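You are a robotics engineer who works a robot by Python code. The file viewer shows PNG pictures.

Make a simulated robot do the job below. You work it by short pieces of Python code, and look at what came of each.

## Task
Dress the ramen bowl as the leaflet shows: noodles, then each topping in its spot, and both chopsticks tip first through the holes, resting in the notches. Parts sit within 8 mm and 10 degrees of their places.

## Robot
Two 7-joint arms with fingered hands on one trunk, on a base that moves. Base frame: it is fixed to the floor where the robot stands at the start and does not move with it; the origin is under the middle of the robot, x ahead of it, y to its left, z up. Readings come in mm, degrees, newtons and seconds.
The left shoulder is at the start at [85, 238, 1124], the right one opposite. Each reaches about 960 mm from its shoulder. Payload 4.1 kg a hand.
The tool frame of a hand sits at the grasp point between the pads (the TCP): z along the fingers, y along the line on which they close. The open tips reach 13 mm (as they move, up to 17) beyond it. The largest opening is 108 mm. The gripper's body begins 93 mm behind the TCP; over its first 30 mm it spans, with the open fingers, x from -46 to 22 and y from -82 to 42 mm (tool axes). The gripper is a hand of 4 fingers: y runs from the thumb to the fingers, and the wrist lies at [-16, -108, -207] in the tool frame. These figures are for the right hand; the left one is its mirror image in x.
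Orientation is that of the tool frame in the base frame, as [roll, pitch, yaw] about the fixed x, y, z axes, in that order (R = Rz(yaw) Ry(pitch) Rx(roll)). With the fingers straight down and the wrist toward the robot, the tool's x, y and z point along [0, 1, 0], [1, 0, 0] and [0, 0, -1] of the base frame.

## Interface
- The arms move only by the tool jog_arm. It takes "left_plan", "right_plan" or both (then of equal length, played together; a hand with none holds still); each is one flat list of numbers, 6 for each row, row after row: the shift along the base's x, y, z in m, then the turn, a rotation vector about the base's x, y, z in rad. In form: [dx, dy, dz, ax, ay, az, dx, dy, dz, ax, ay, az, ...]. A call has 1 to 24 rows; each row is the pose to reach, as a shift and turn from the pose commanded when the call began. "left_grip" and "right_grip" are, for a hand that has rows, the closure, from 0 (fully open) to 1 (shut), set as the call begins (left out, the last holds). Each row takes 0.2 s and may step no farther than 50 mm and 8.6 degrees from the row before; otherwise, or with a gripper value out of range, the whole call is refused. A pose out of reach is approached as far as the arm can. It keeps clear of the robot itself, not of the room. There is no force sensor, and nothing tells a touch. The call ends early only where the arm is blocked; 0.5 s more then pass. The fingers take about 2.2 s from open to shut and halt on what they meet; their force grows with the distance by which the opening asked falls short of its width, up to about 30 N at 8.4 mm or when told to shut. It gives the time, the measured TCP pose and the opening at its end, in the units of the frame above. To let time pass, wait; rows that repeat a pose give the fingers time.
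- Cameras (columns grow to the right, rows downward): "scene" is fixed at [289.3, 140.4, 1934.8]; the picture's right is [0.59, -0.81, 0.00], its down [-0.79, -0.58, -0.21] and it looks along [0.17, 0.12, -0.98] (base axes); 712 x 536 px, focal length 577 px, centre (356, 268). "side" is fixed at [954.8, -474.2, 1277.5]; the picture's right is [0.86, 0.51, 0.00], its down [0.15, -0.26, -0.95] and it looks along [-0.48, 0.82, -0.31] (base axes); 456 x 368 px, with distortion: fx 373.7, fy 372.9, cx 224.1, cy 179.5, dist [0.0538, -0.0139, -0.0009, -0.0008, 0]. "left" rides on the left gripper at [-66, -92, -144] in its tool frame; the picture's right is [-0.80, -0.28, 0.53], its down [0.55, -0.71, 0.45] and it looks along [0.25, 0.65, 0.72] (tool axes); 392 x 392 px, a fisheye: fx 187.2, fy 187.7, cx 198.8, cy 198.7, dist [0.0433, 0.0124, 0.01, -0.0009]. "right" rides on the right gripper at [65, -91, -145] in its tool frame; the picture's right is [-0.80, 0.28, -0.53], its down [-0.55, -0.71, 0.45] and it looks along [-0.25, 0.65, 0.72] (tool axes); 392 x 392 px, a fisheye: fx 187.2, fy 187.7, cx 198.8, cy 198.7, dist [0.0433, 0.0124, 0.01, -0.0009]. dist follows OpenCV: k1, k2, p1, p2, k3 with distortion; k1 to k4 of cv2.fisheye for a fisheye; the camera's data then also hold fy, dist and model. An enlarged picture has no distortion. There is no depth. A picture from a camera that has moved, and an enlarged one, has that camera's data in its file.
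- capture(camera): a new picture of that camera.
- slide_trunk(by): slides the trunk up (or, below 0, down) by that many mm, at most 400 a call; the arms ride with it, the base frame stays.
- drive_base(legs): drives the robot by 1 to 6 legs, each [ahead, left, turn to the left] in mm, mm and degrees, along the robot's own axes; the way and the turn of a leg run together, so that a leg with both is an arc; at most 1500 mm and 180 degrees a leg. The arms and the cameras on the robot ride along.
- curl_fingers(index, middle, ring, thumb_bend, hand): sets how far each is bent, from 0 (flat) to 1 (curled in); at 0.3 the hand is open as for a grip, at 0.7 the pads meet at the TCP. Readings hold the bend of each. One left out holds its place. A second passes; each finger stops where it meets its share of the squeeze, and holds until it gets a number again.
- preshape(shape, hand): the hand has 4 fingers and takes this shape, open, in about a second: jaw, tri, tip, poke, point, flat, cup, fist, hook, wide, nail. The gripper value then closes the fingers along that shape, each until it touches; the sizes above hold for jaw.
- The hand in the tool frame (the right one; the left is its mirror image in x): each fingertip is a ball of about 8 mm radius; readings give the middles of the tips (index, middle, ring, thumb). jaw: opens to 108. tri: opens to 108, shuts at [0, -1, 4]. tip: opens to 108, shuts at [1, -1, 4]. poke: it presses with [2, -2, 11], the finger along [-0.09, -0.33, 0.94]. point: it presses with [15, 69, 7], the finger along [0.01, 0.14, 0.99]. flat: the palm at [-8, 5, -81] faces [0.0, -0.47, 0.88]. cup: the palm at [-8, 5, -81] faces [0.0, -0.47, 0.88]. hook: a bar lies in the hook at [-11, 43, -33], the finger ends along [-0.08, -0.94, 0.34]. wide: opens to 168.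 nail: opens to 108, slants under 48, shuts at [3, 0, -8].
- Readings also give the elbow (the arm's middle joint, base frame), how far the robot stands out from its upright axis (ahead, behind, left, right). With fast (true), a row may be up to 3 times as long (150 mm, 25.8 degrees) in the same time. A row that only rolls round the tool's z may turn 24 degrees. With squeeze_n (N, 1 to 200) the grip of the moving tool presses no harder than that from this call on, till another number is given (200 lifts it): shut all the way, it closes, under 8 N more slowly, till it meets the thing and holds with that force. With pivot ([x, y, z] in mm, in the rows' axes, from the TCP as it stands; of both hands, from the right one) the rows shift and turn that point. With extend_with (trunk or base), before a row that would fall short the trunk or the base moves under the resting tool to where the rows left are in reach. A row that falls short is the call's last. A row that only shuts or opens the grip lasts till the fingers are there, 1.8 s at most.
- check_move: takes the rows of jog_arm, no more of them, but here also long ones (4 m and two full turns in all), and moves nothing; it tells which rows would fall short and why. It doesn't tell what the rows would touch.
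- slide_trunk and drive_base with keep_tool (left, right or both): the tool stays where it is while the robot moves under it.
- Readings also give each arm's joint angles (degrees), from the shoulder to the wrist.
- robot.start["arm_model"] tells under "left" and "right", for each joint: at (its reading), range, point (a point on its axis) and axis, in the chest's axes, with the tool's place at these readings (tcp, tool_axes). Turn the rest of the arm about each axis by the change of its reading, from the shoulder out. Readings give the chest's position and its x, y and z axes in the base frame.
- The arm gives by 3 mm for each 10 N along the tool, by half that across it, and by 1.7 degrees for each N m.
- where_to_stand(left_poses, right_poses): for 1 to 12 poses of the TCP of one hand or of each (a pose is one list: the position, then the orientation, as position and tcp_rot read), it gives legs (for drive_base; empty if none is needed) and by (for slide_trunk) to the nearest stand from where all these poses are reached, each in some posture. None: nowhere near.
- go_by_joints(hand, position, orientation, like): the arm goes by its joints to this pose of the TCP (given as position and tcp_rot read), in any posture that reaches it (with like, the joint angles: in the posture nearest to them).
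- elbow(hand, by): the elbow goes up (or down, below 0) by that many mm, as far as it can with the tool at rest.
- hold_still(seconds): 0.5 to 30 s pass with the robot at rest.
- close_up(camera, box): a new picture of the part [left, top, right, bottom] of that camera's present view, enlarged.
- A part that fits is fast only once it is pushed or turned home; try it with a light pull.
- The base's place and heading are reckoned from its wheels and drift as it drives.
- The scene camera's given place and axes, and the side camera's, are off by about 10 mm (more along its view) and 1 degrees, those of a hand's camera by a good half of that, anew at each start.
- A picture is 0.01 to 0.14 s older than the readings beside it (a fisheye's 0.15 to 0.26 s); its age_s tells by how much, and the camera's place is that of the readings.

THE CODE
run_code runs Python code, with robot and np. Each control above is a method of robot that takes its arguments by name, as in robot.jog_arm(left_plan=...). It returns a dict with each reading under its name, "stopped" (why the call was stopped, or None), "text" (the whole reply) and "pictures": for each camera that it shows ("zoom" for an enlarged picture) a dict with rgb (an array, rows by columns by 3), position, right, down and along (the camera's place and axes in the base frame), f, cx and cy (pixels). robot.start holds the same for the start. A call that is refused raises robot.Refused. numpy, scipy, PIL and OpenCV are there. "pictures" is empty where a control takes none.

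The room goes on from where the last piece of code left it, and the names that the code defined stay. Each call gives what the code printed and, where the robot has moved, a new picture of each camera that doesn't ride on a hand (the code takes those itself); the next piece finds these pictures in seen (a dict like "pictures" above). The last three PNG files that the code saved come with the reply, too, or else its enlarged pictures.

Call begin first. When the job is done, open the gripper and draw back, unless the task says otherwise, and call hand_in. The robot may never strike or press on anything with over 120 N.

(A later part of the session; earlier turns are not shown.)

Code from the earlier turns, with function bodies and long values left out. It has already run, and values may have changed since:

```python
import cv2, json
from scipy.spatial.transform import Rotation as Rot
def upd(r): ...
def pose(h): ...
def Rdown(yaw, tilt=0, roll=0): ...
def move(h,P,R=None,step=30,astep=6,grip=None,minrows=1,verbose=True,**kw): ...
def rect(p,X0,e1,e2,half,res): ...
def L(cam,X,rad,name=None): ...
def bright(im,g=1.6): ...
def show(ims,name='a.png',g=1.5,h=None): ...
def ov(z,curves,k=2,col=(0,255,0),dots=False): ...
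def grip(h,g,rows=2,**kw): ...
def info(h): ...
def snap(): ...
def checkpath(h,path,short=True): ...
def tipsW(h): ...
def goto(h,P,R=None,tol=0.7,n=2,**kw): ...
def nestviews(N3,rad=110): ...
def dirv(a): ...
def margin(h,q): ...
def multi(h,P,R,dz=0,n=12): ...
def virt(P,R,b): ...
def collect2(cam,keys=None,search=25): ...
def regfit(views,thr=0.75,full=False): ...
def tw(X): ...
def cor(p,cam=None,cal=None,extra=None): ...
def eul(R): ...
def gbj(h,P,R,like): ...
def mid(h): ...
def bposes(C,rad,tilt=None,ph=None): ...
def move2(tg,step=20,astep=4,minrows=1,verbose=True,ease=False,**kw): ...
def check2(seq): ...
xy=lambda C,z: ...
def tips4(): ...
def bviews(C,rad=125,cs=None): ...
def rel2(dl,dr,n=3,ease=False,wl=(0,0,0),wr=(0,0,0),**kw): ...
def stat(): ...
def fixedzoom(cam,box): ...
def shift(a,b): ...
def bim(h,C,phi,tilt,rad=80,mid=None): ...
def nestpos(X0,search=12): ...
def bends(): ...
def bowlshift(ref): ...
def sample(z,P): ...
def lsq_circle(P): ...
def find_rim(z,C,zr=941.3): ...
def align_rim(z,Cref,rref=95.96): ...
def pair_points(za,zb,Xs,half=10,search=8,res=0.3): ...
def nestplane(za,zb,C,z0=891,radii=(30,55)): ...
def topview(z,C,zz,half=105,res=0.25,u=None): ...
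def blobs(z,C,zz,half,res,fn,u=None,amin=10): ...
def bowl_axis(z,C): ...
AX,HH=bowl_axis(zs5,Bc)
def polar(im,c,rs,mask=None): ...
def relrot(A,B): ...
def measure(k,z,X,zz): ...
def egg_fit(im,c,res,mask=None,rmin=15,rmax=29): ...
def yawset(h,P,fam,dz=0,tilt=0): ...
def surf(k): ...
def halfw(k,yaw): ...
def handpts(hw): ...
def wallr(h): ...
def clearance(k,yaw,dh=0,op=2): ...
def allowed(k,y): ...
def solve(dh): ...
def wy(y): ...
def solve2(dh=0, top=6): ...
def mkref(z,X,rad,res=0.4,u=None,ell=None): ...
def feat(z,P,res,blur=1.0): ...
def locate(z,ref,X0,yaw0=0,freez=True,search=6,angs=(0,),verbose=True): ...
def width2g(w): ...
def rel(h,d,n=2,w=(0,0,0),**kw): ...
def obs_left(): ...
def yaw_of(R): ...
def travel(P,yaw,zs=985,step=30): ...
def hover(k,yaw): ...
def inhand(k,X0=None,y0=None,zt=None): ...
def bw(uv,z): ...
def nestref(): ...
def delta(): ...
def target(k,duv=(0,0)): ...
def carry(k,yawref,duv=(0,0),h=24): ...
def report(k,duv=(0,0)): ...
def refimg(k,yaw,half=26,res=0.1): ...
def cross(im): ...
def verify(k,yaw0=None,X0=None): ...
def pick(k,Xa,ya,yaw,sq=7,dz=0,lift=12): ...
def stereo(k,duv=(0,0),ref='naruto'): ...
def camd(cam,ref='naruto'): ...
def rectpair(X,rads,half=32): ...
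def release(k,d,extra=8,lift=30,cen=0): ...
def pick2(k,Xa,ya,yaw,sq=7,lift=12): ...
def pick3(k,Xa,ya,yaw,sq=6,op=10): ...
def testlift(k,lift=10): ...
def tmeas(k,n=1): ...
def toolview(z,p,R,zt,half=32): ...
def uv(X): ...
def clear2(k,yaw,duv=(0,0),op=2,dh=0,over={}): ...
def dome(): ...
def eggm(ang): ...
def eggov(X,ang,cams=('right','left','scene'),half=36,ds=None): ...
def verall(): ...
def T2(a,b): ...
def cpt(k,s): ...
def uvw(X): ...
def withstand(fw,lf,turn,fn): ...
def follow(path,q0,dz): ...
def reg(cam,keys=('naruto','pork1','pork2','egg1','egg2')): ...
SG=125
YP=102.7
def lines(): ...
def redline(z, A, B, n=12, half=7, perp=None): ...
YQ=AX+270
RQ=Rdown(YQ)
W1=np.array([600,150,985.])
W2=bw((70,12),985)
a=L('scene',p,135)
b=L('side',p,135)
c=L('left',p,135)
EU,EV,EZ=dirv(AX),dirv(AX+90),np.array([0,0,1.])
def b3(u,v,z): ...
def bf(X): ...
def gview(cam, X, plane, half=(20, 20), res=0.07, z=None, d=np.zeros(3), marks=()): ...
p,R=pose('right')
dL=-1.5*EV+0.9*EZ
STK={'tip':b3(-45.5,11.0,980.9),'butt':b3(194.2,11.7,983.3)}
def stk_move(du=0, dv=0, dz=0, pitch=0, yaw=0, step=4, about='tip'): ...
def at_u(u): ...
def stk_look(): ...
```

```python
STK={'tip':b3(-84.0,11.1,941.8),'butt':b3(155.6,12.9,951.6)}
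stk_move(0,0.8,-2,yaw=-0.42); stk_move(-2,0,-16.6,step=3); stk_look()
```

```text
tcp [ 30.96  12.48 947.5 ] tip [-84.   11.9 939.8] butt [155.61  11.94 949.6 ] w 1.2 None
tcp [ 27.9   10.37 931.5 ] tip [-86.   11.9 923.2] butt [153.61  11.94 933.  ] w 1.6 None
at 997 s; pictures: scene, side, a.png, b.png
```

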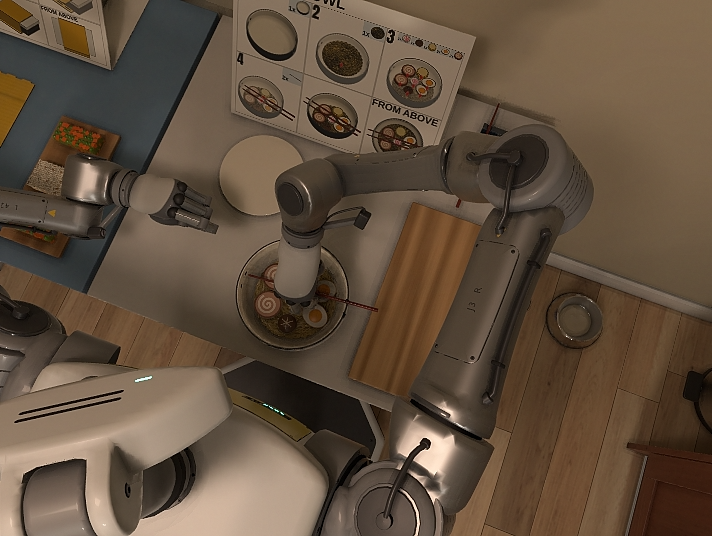

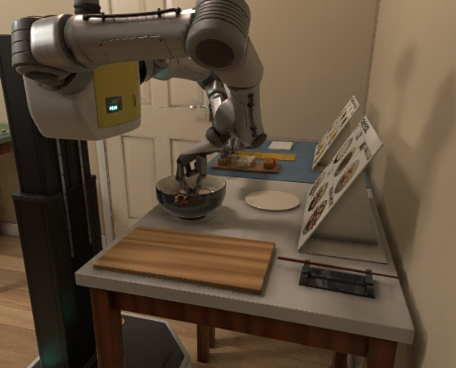

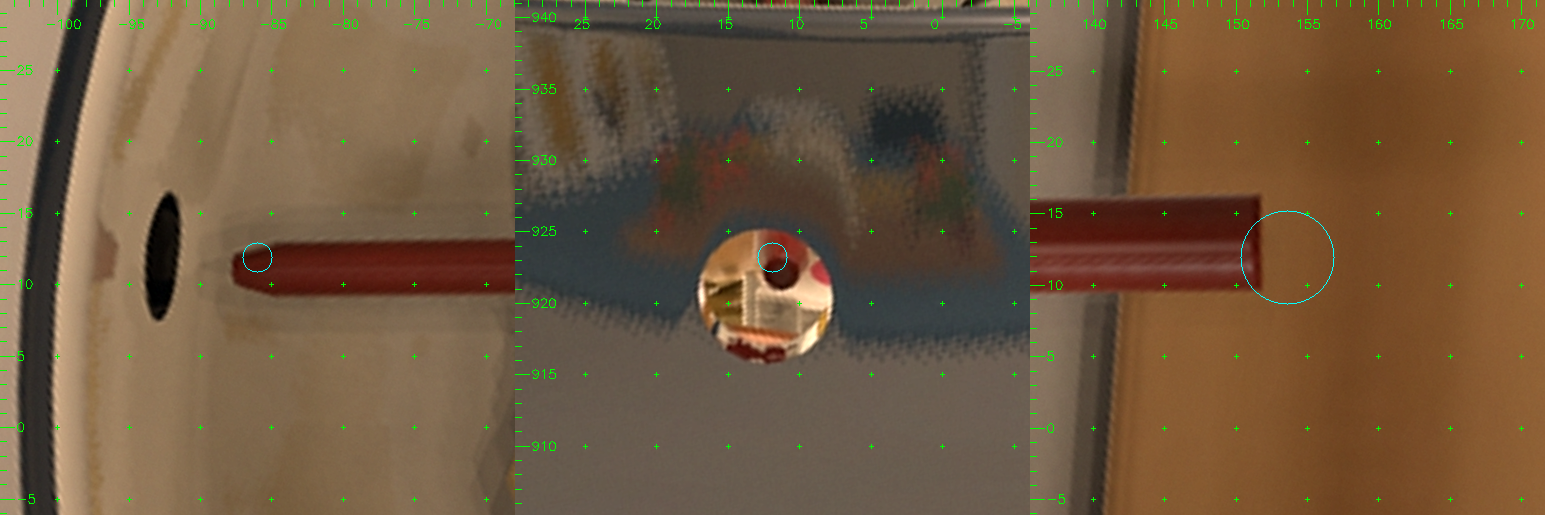

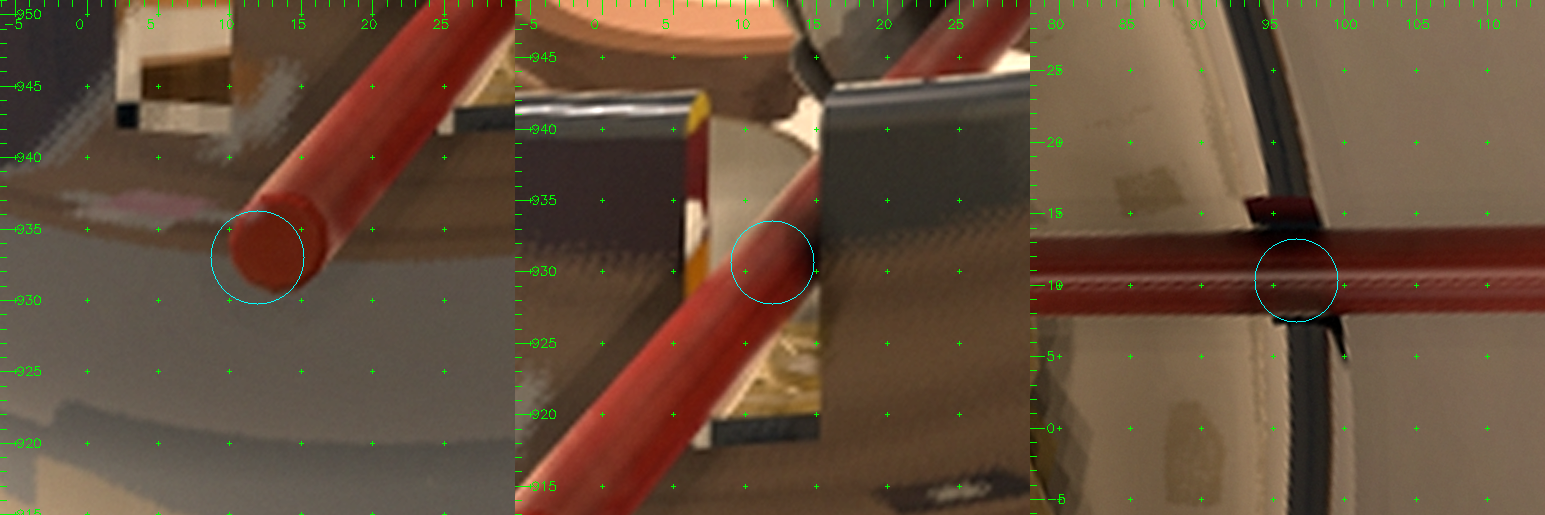

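```python
STK={'tip':b3(-87.7,11.2,922.0),'butt':b3(151.8,12.9,933.4)}
stk_move(-1.5,0.5,1.0,yaw=-0.35); stk_move(-12,0,0,step=2); stk_look()
X,y,s,_=verify('pork1')
```

```text
tcp [ 26.91  12.72 933.  ] tip [-89.2  11.7 923. ] butt [150.31  11.94 934.4 ] w 1.6 None
tcp [ 13.52  11.66 932.4 ] tip [-101.2   11.7  923. ] butt [138.31  11.94 934.4 ] w 1.2 None
  locate scene [334.14 364.62 900.7 ] d [0.23 1.75 0.  ] yaw 125.7 ncc 0.85
   pork1 err u -1.6 v 0.8 turn err -0.4
at 1001 s; pictures: scene, side, a.png, b.png
```

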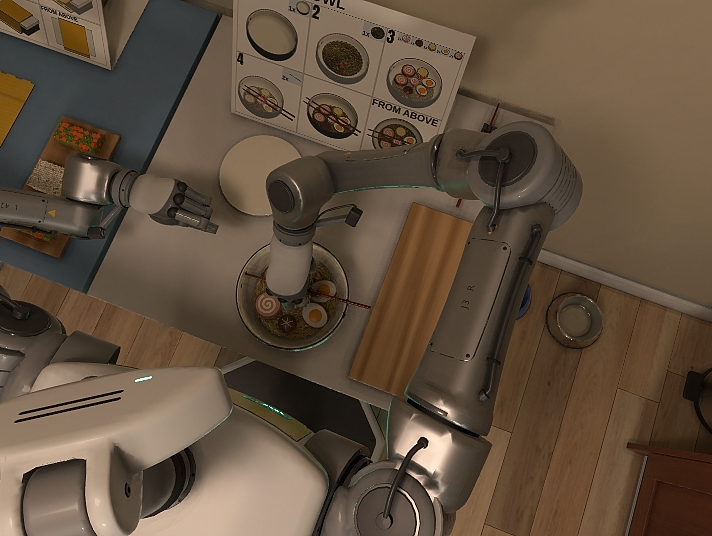

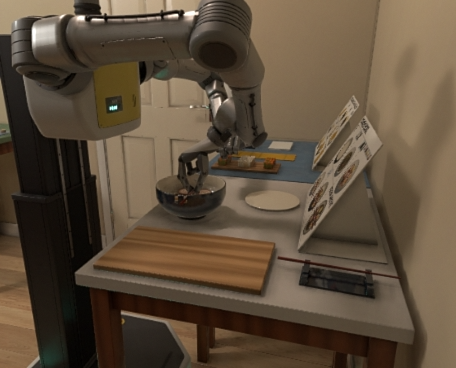

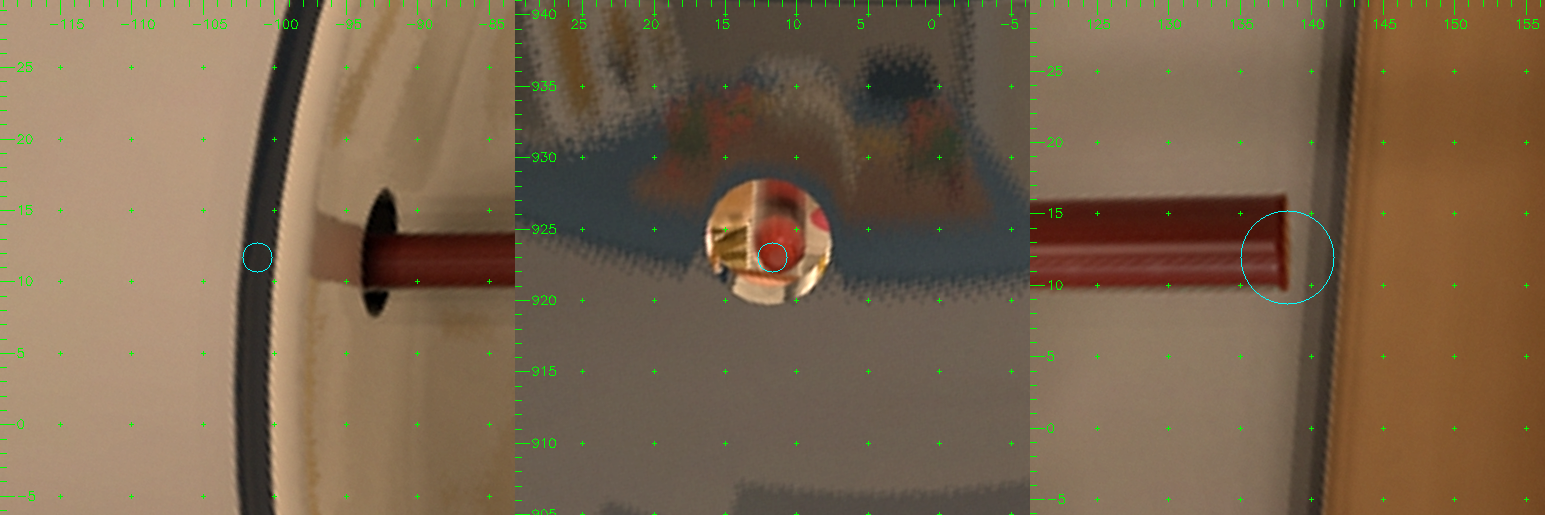

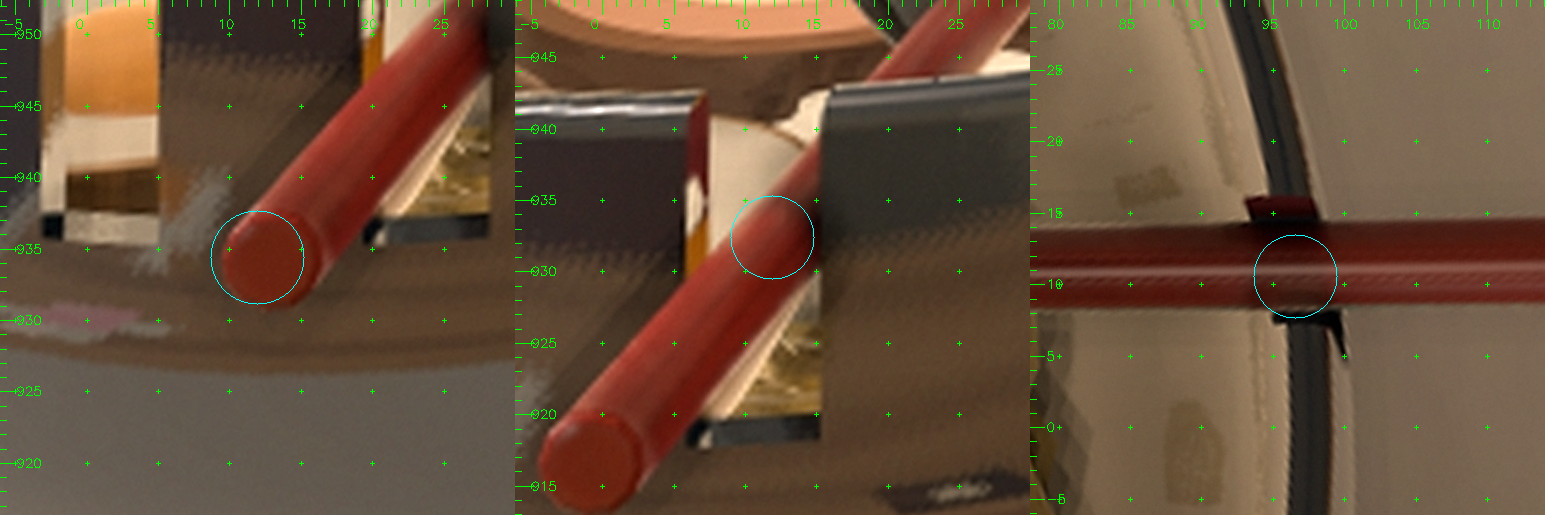

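```python
STK={'tip':b3(-101.3,11.3,923.3),'butt':b3(138.2,13.0,934.5)}
stk_move(-18.3,0,-0.85,yaw=-0.2,step=2.5)
STK['hole']=at_u(-95); stk_move(0,0,-0.9,pitch=-2.3,about='hole',step=1.5); del STK['hole']; stk_look()
```

```text
tcp [ -2.77  11.4  931.3 ] tip [-119.6    11.3   922.45] butt [119.9   12.16 933.65] w 1.6 None
tcp [ -4.47  11.68 927.2 ] tip [-119.63   11.3   922.54] butt [120.13  12.16 924.12] w 1.2 None
at 1005 s; pictures: scene, side, a.png, b.png
```

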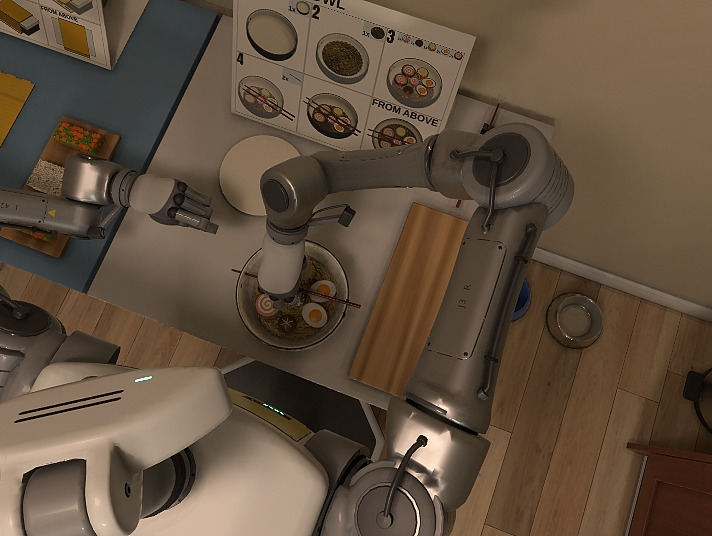

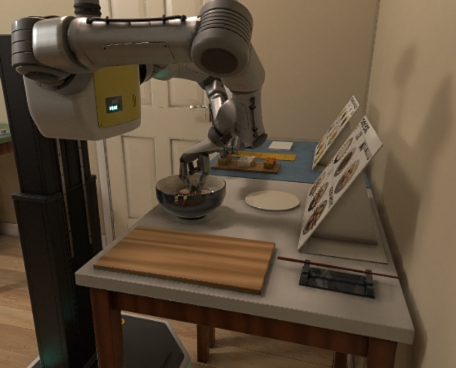

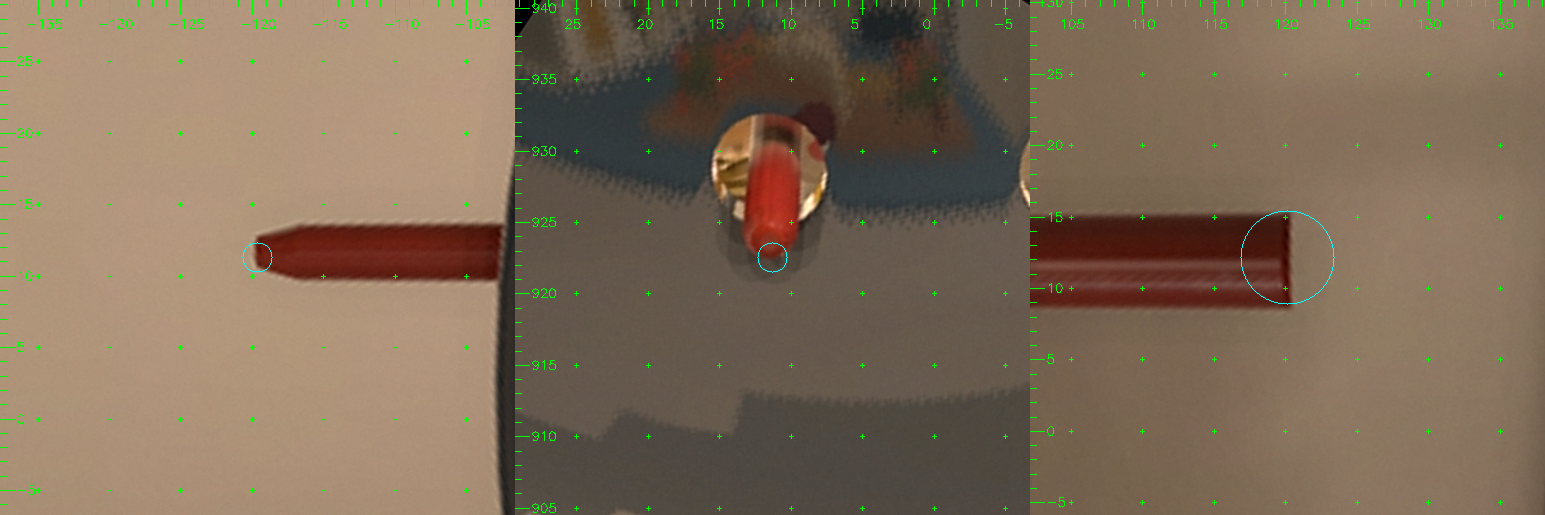

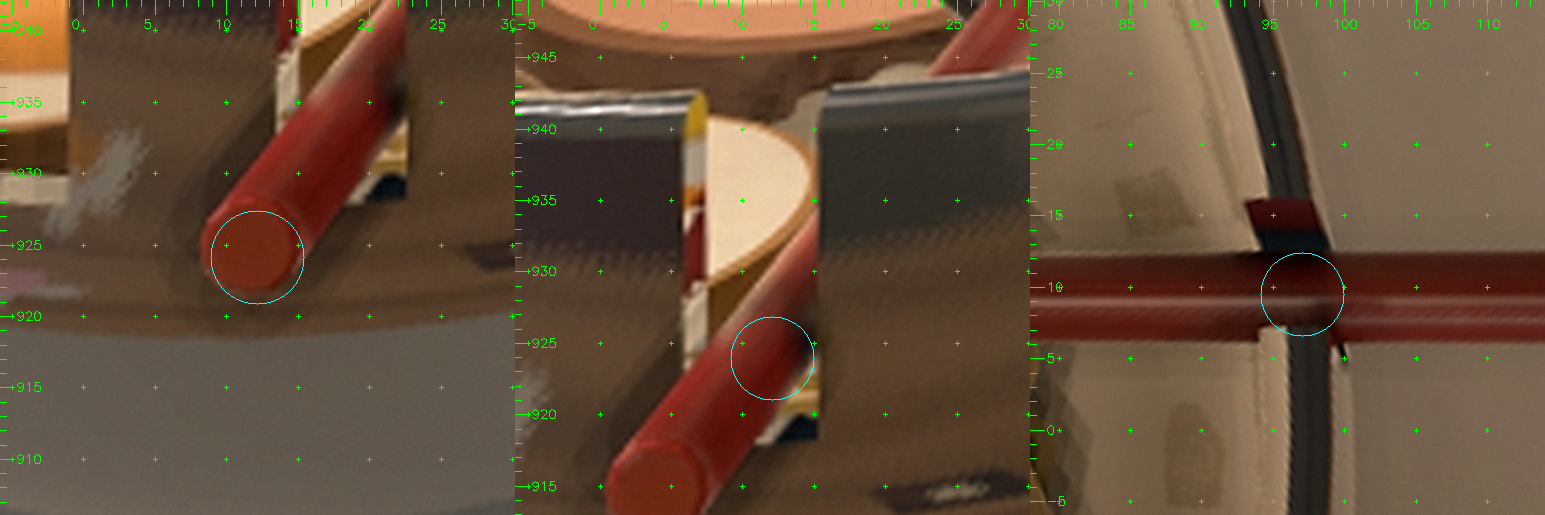

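```python
STK={'tip':b3(-119.8,11.7,923.5),'butt':b3(120.2,11.8,925)}
stk_move(0,0,-2.2)
print(width2g(10),width2g(26))
grip('right',width2g(10),rows=3); upd(robot.hold_still(seconds=0.7)); info('right')
p,R=pose('right'); a=L('right',p,35); b=L('side',p,45)
rel('right',[0,0,16],n=6); rel('right',[0,0,45],n=4); upd(robot.hold_still(seconds=0.5))
STK={'tip':b3(-119.8,11.9,920.8),'butt':b3(120.2,11.8,922)}; stk_look(); show([a,b],'c.png',h=560)
```

```text
tcp [ -3.74  11.95 924.3 ] tip [-119.8   11.7  921.3] butt [120.2  11.8 922.8] w 1.9 None
0.9084905660377358 0.7575471698113208
right tri w 10.3 bend [0.66, 0.67, 0.97, 0.66] tips [[10.5, 13.1, 3.7], [-9.4, 13.4, 4.4], [-26.8, -7.1, -63.3], [-0.2, -14.8, 2.7]]
at 1012 s; pictures: scene, side, a.png, b.png, c.png
```

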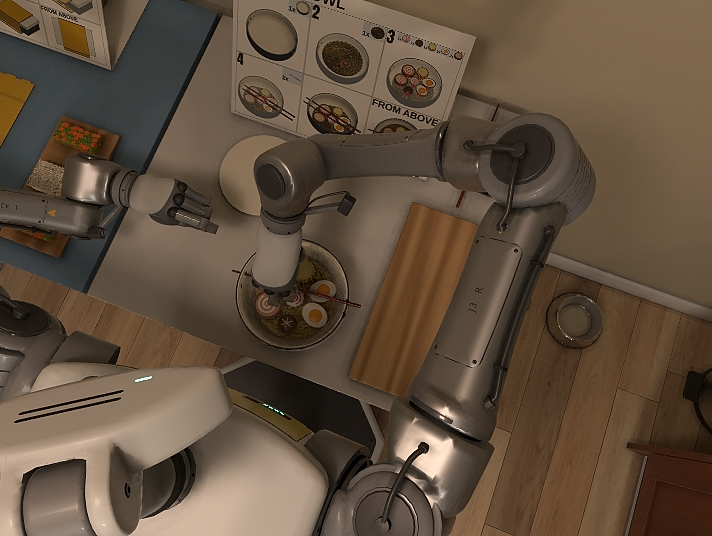

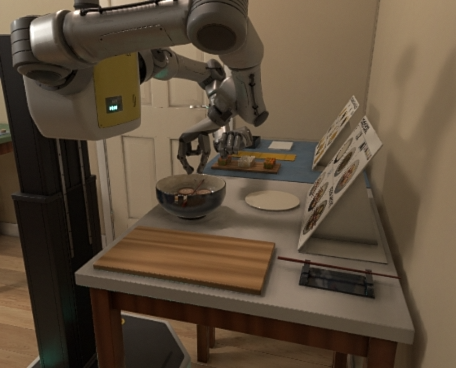

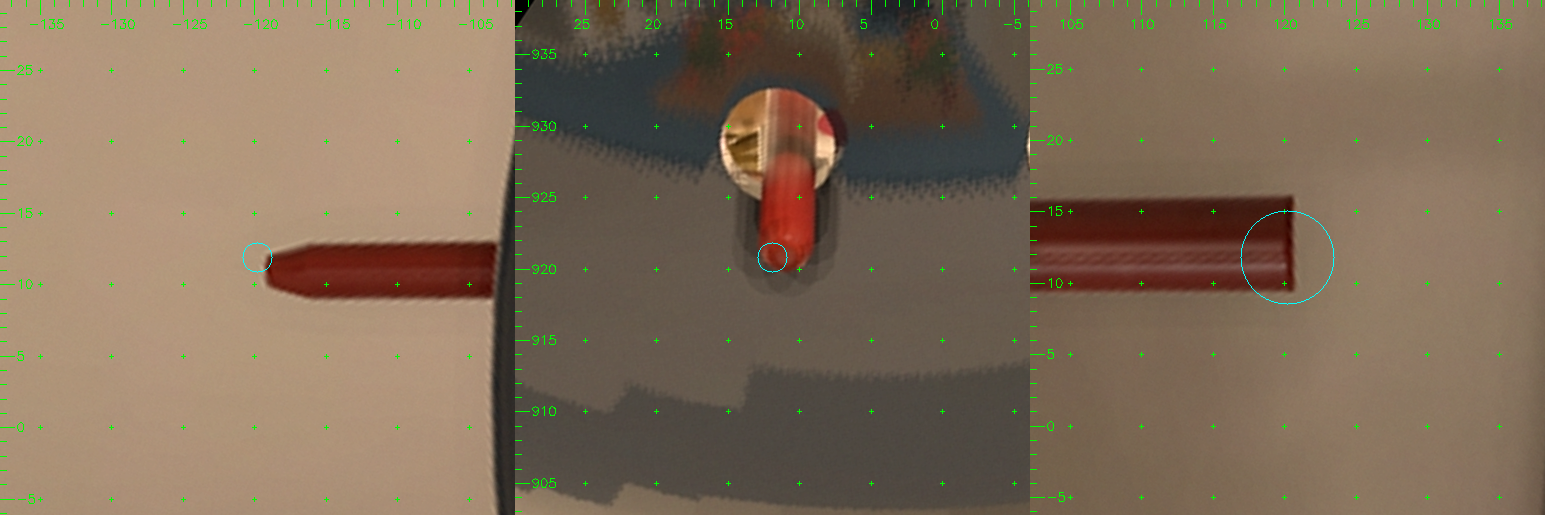

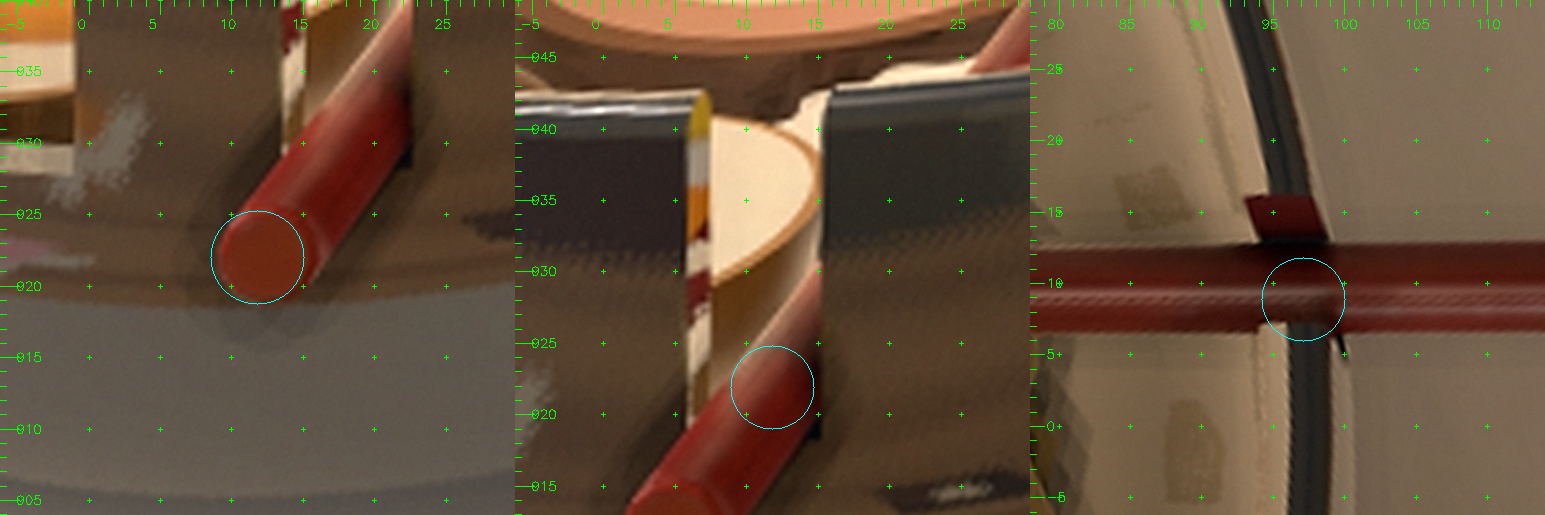

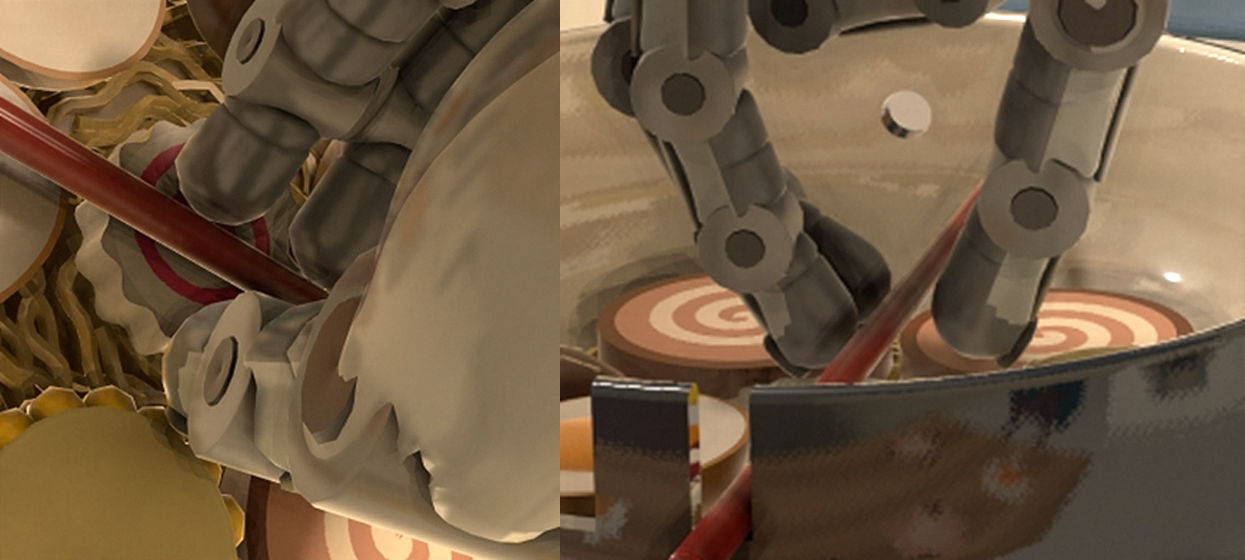

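```python
grip('right',width2g(24),rows=2,squeeze_n=200)
move('right',W2,RQ,step=20); move('right',W1,Rdown(YP),step=20,astep=5); upd(robot.hold_still(seconds=0.5))
CCL=cpt('L',120); c=L('scene',CCL,140); d=L('side',CCL,140); LL=[lines()[0]]
for zc in (c,d): print([(round(float(a[0]),2),round(float(a[3]),1)) for a in redline(zc,cpt('L',8),cpt('L',230))])
show([ov(c,LL),ov(d,LL)],'a.png',h=650)
P=cpt('L',SG); print(checkpath('right',[(xy(cpt('R',SG),960),Rdown(YP)),(xy(P,930),Rdown(YP)),(P+[0,0,4],Rdown(YP))]))
```

```text
right at [407.3 272.6 986.3] err [-0.47  0.93  1.3 ] rot err [0.38 0.13 0.02] w 23.6 J [98.0, 36.2, -111.2, 112.1, -47.8, 62.3, 63.3]
right at [600.1 149.7 985.2] err [ 0.1 -0.3  0.2] rot err [ 0.01  0.41 -0.  ] w 23.6 J [90.4, 76.1, -119.8, 110.8, -35.6, 30.3, 96.9]
[(0.09, -0.7), (0.18, -0.5), (0.27, -0.8), (0.36, -0.8), (0.45, -0.3), (0.55, -0.5), (0.64, 0.6), (0.73, -0.3), (0.82, 0.3), (0.91, 0.5), (1.0, 0.5)]
[(0.0, -0.6), (0.09, -0.7), (0.18, -0.8), (0.27, -0.5), (0.36, -0.2), (0.45, -0.2), (0.55, -0.4), (0.64, -0.2), (0.73, -0.2), (0.82, -0.4), (0.91, -0.3), (1.0, -0.5)]
every row is in reach
at 1020 s; pictures: scene, side, a.png
```

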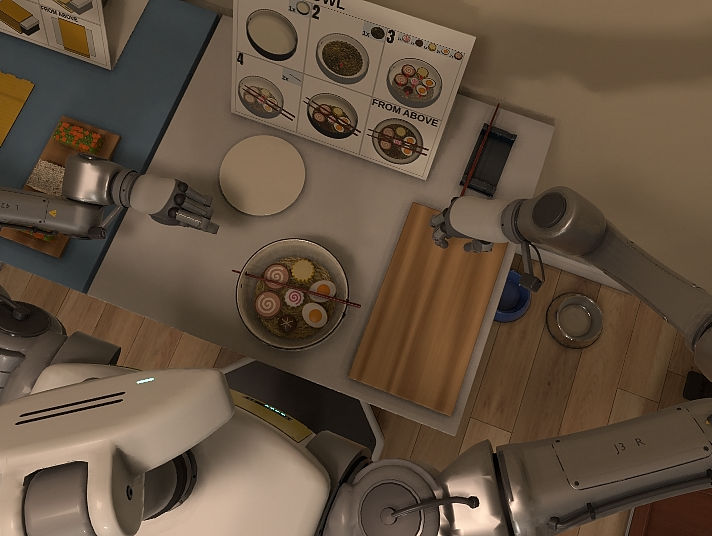

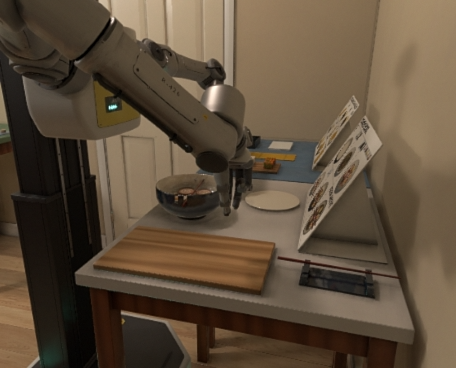

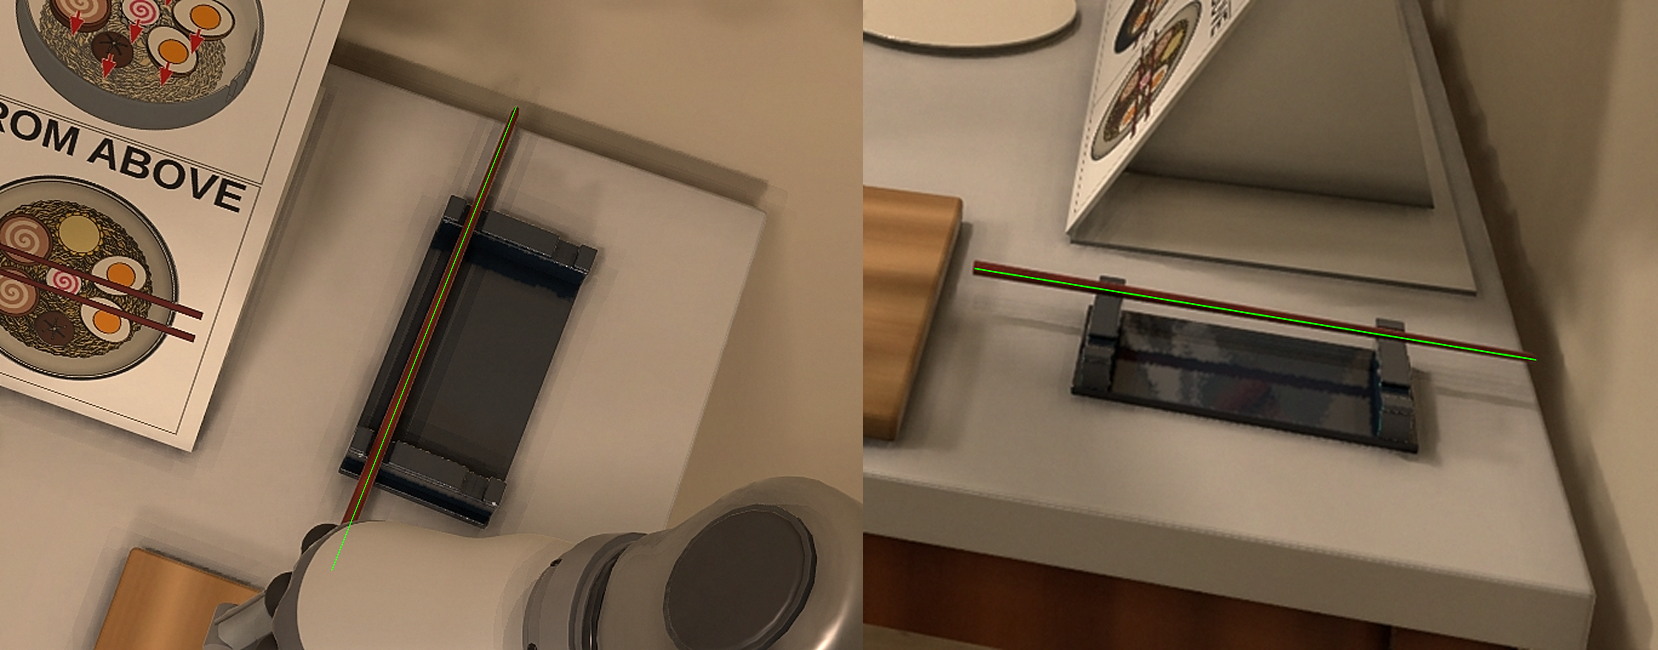

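```python
move('right',xy(cpt('R',SG),940),Rdown(YP),step=20,verbose=False); move('right',xy(cpt('R',SG),905),Rdown(YP),step=12,verbose=False)
goto('right',P+[0,0,26],Rdown(YP),step=10,n=0); upd(robot.hold_still(seconds=0.5))
p,R=pose('right'); rel('right',P+[0,0.3,2.8]-p,n=7); upd(robot.hold_still(seconds=0.5)); print(pose('right')[0],P); info('right')
s=L('side',P+[0,0,5],45); z2=L('right',pose('right')[0],35)
show([ov(z2,LL+[[t] for t in tipsW('right')[[0,1,3]]]),ov(s,LL+[[t] for t in tipsW('right')[[0,1,3]]])],'a.png',h=750)
```

```text
right at [818.7 217.1 895.3] err [-1.32  0.3  -0.97] rot err [-0.1  -0.02  0.1 ] w 23.6 J [77.2, 44.4, -112.1, 51.7, -16.5, 53.6, 78.2]
[820.6 217.2 873.2] [820.02 216.8  870.27]
right tri w 23.6 bend [0.61, 0.61, 0.95, 0.61] tips [[9.9, 19.4, 3.1], [-9.2, 18.3, 3.6], [-26.9, -8.3, -60.3], [-1.2, -19.7, 3.3]]
at 1029 s; pictures: scene, side, a.png
```

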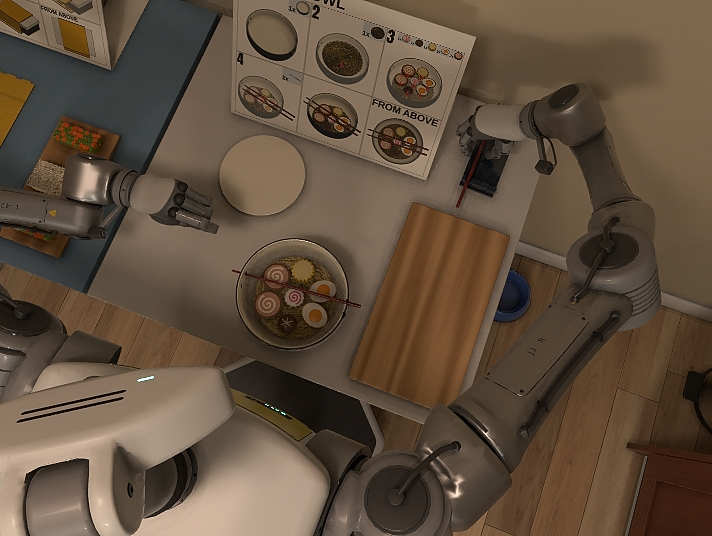

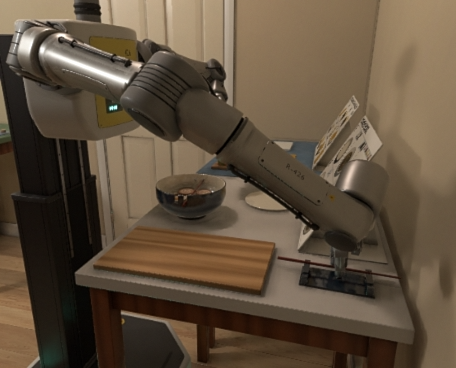

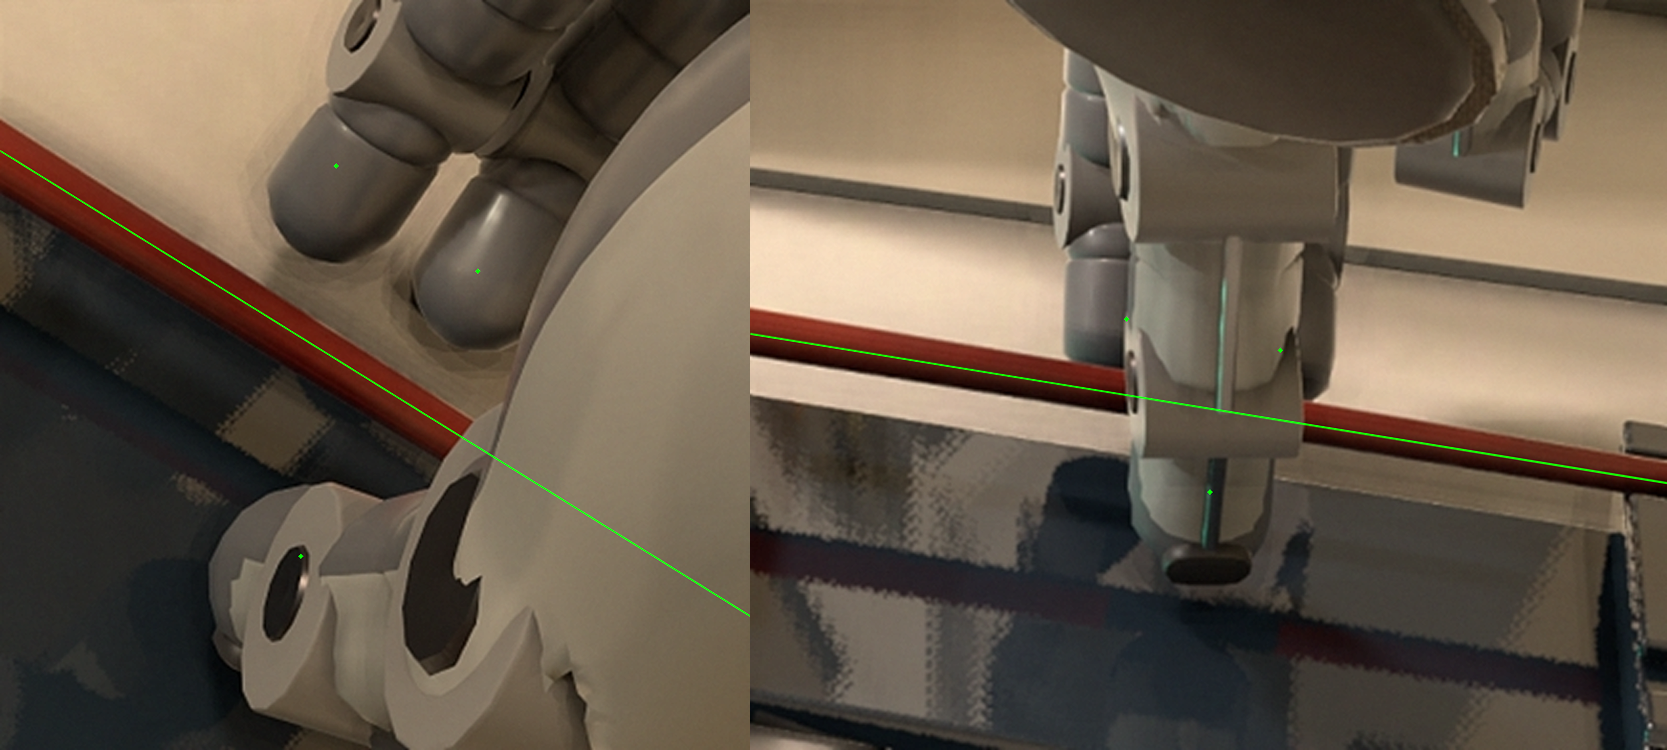

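```python
p,R=pose('right'); rel('right',R.apply([0,1.3,0.4]),n=1)
grip('right',1.0,rows=3,squeeze_n=7.5); upd(robot.hold_still(seconds=1.2)); info('right')
z0=L('right',pose('right')[0],35); s0=L('side',P+[0,0,5],135)
rel('right',[0,0,16],n=5); upd(robot.hold_still(seconds=1)); info('right')
z1=L('right',pose('right')[0],35); s1=L('side',P+[0,0,5],135)
show([z0,z1],'a.png',h=550); show([s0,s1],'b.png',h=650)
```

```text
right tri w 0.2 bend [0.71, 0.71, 1.0, 0.69] tips [[10.3, 4.2, 3.9], [-9.1, 3.2, 2.0], [-27.1, -5.3, -70.7], [2.0, -6.4, 2.4]]
right tri w 0.1 bend [0.71, 0.71, 1.0, 0.72] tips [[10.3, 4.2, 3.9], [-9.1, 3.2, 2.0], [-27.1, -5.3, -70.7], [2.3, -5.0, 1.2]]
at 1035 s; pictures: scene, side, a.png, b.png
```

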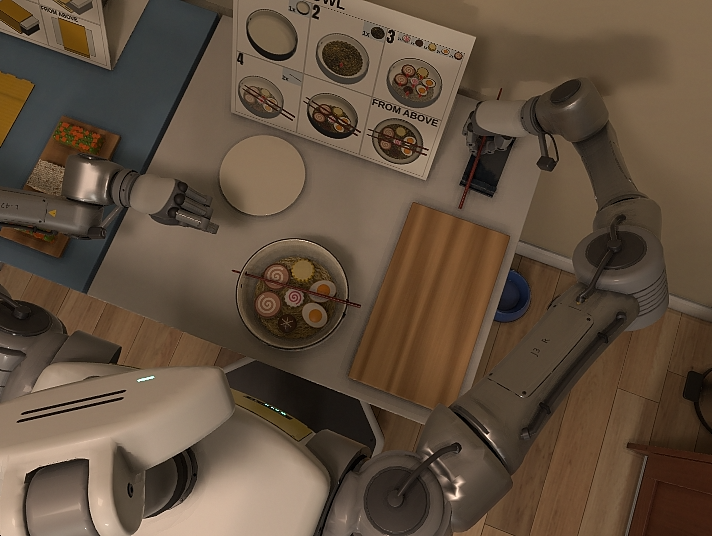

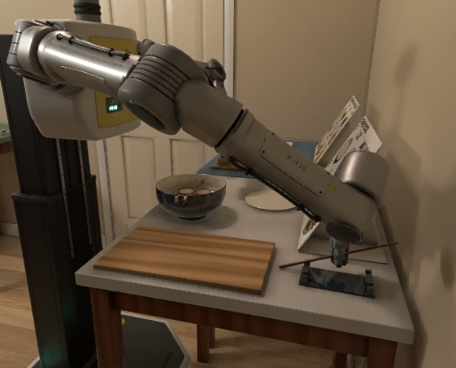

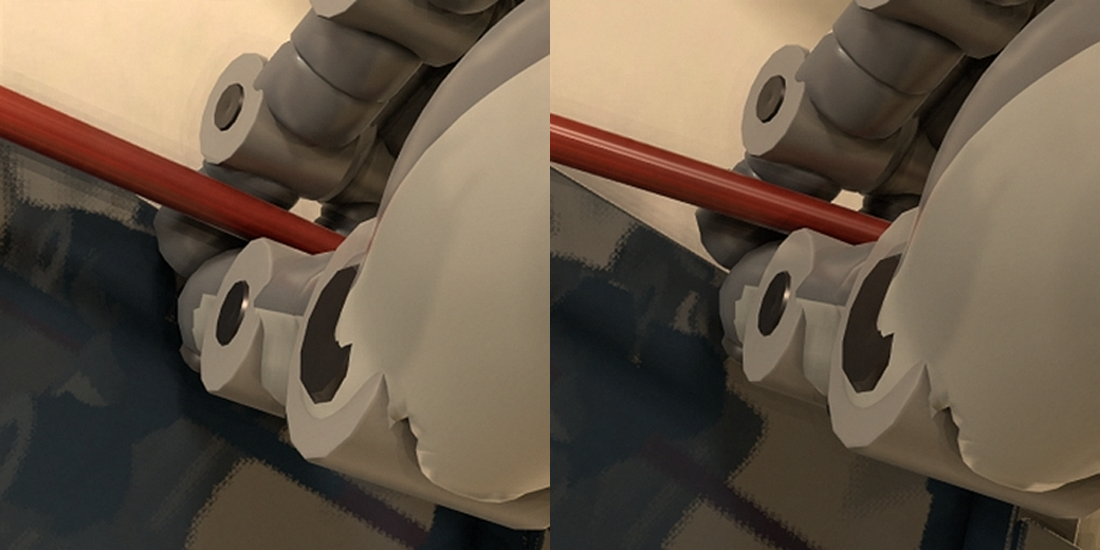

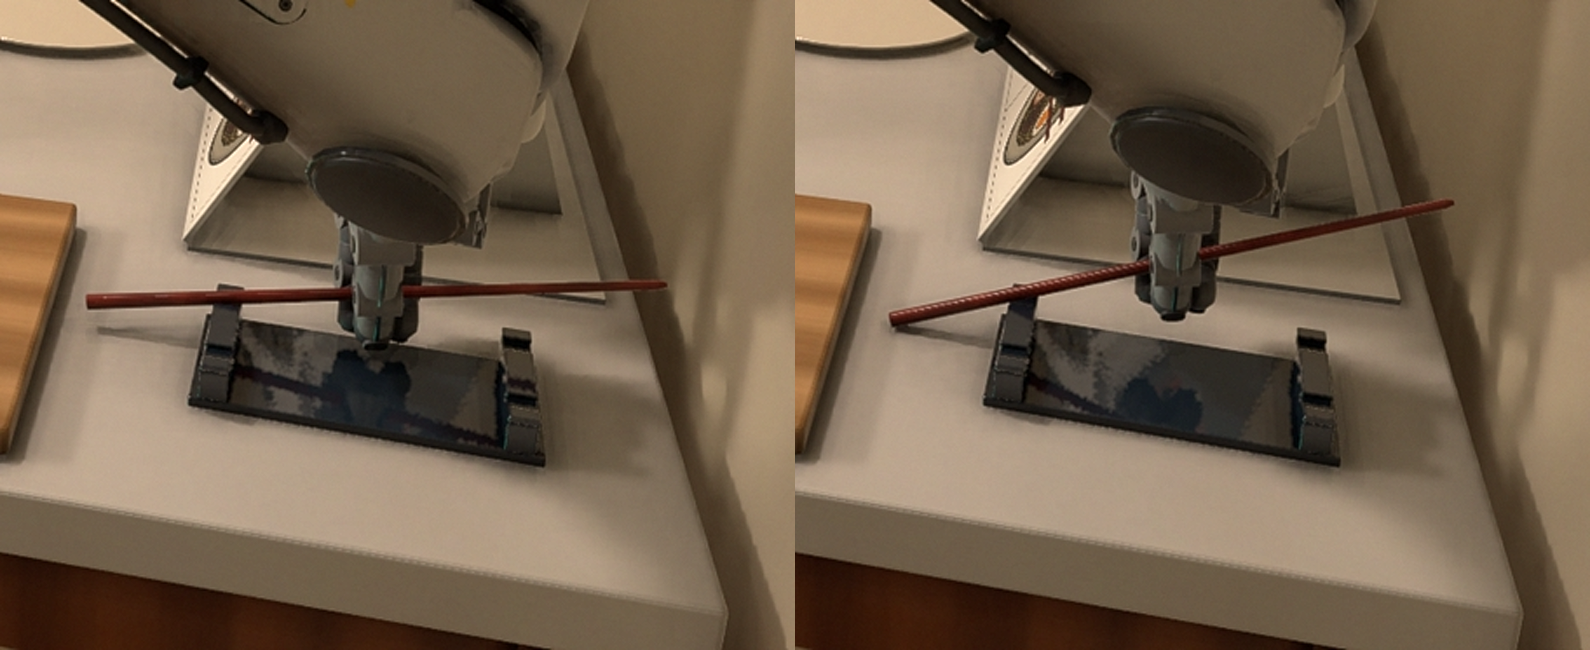

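```python
rel('right',[0,0,-17],n=8); upd(robot.hold_still(seconds=0.7)); print(pose('right')[0]); s0=L('side',P+[0,0,5],135); c0=L('scene',P,135)
show([s0,c0],'b.png',h=650)
```

```text
[820.7 220.1 871.7]
at 1038 s; pictures: scene, side, b.png
```

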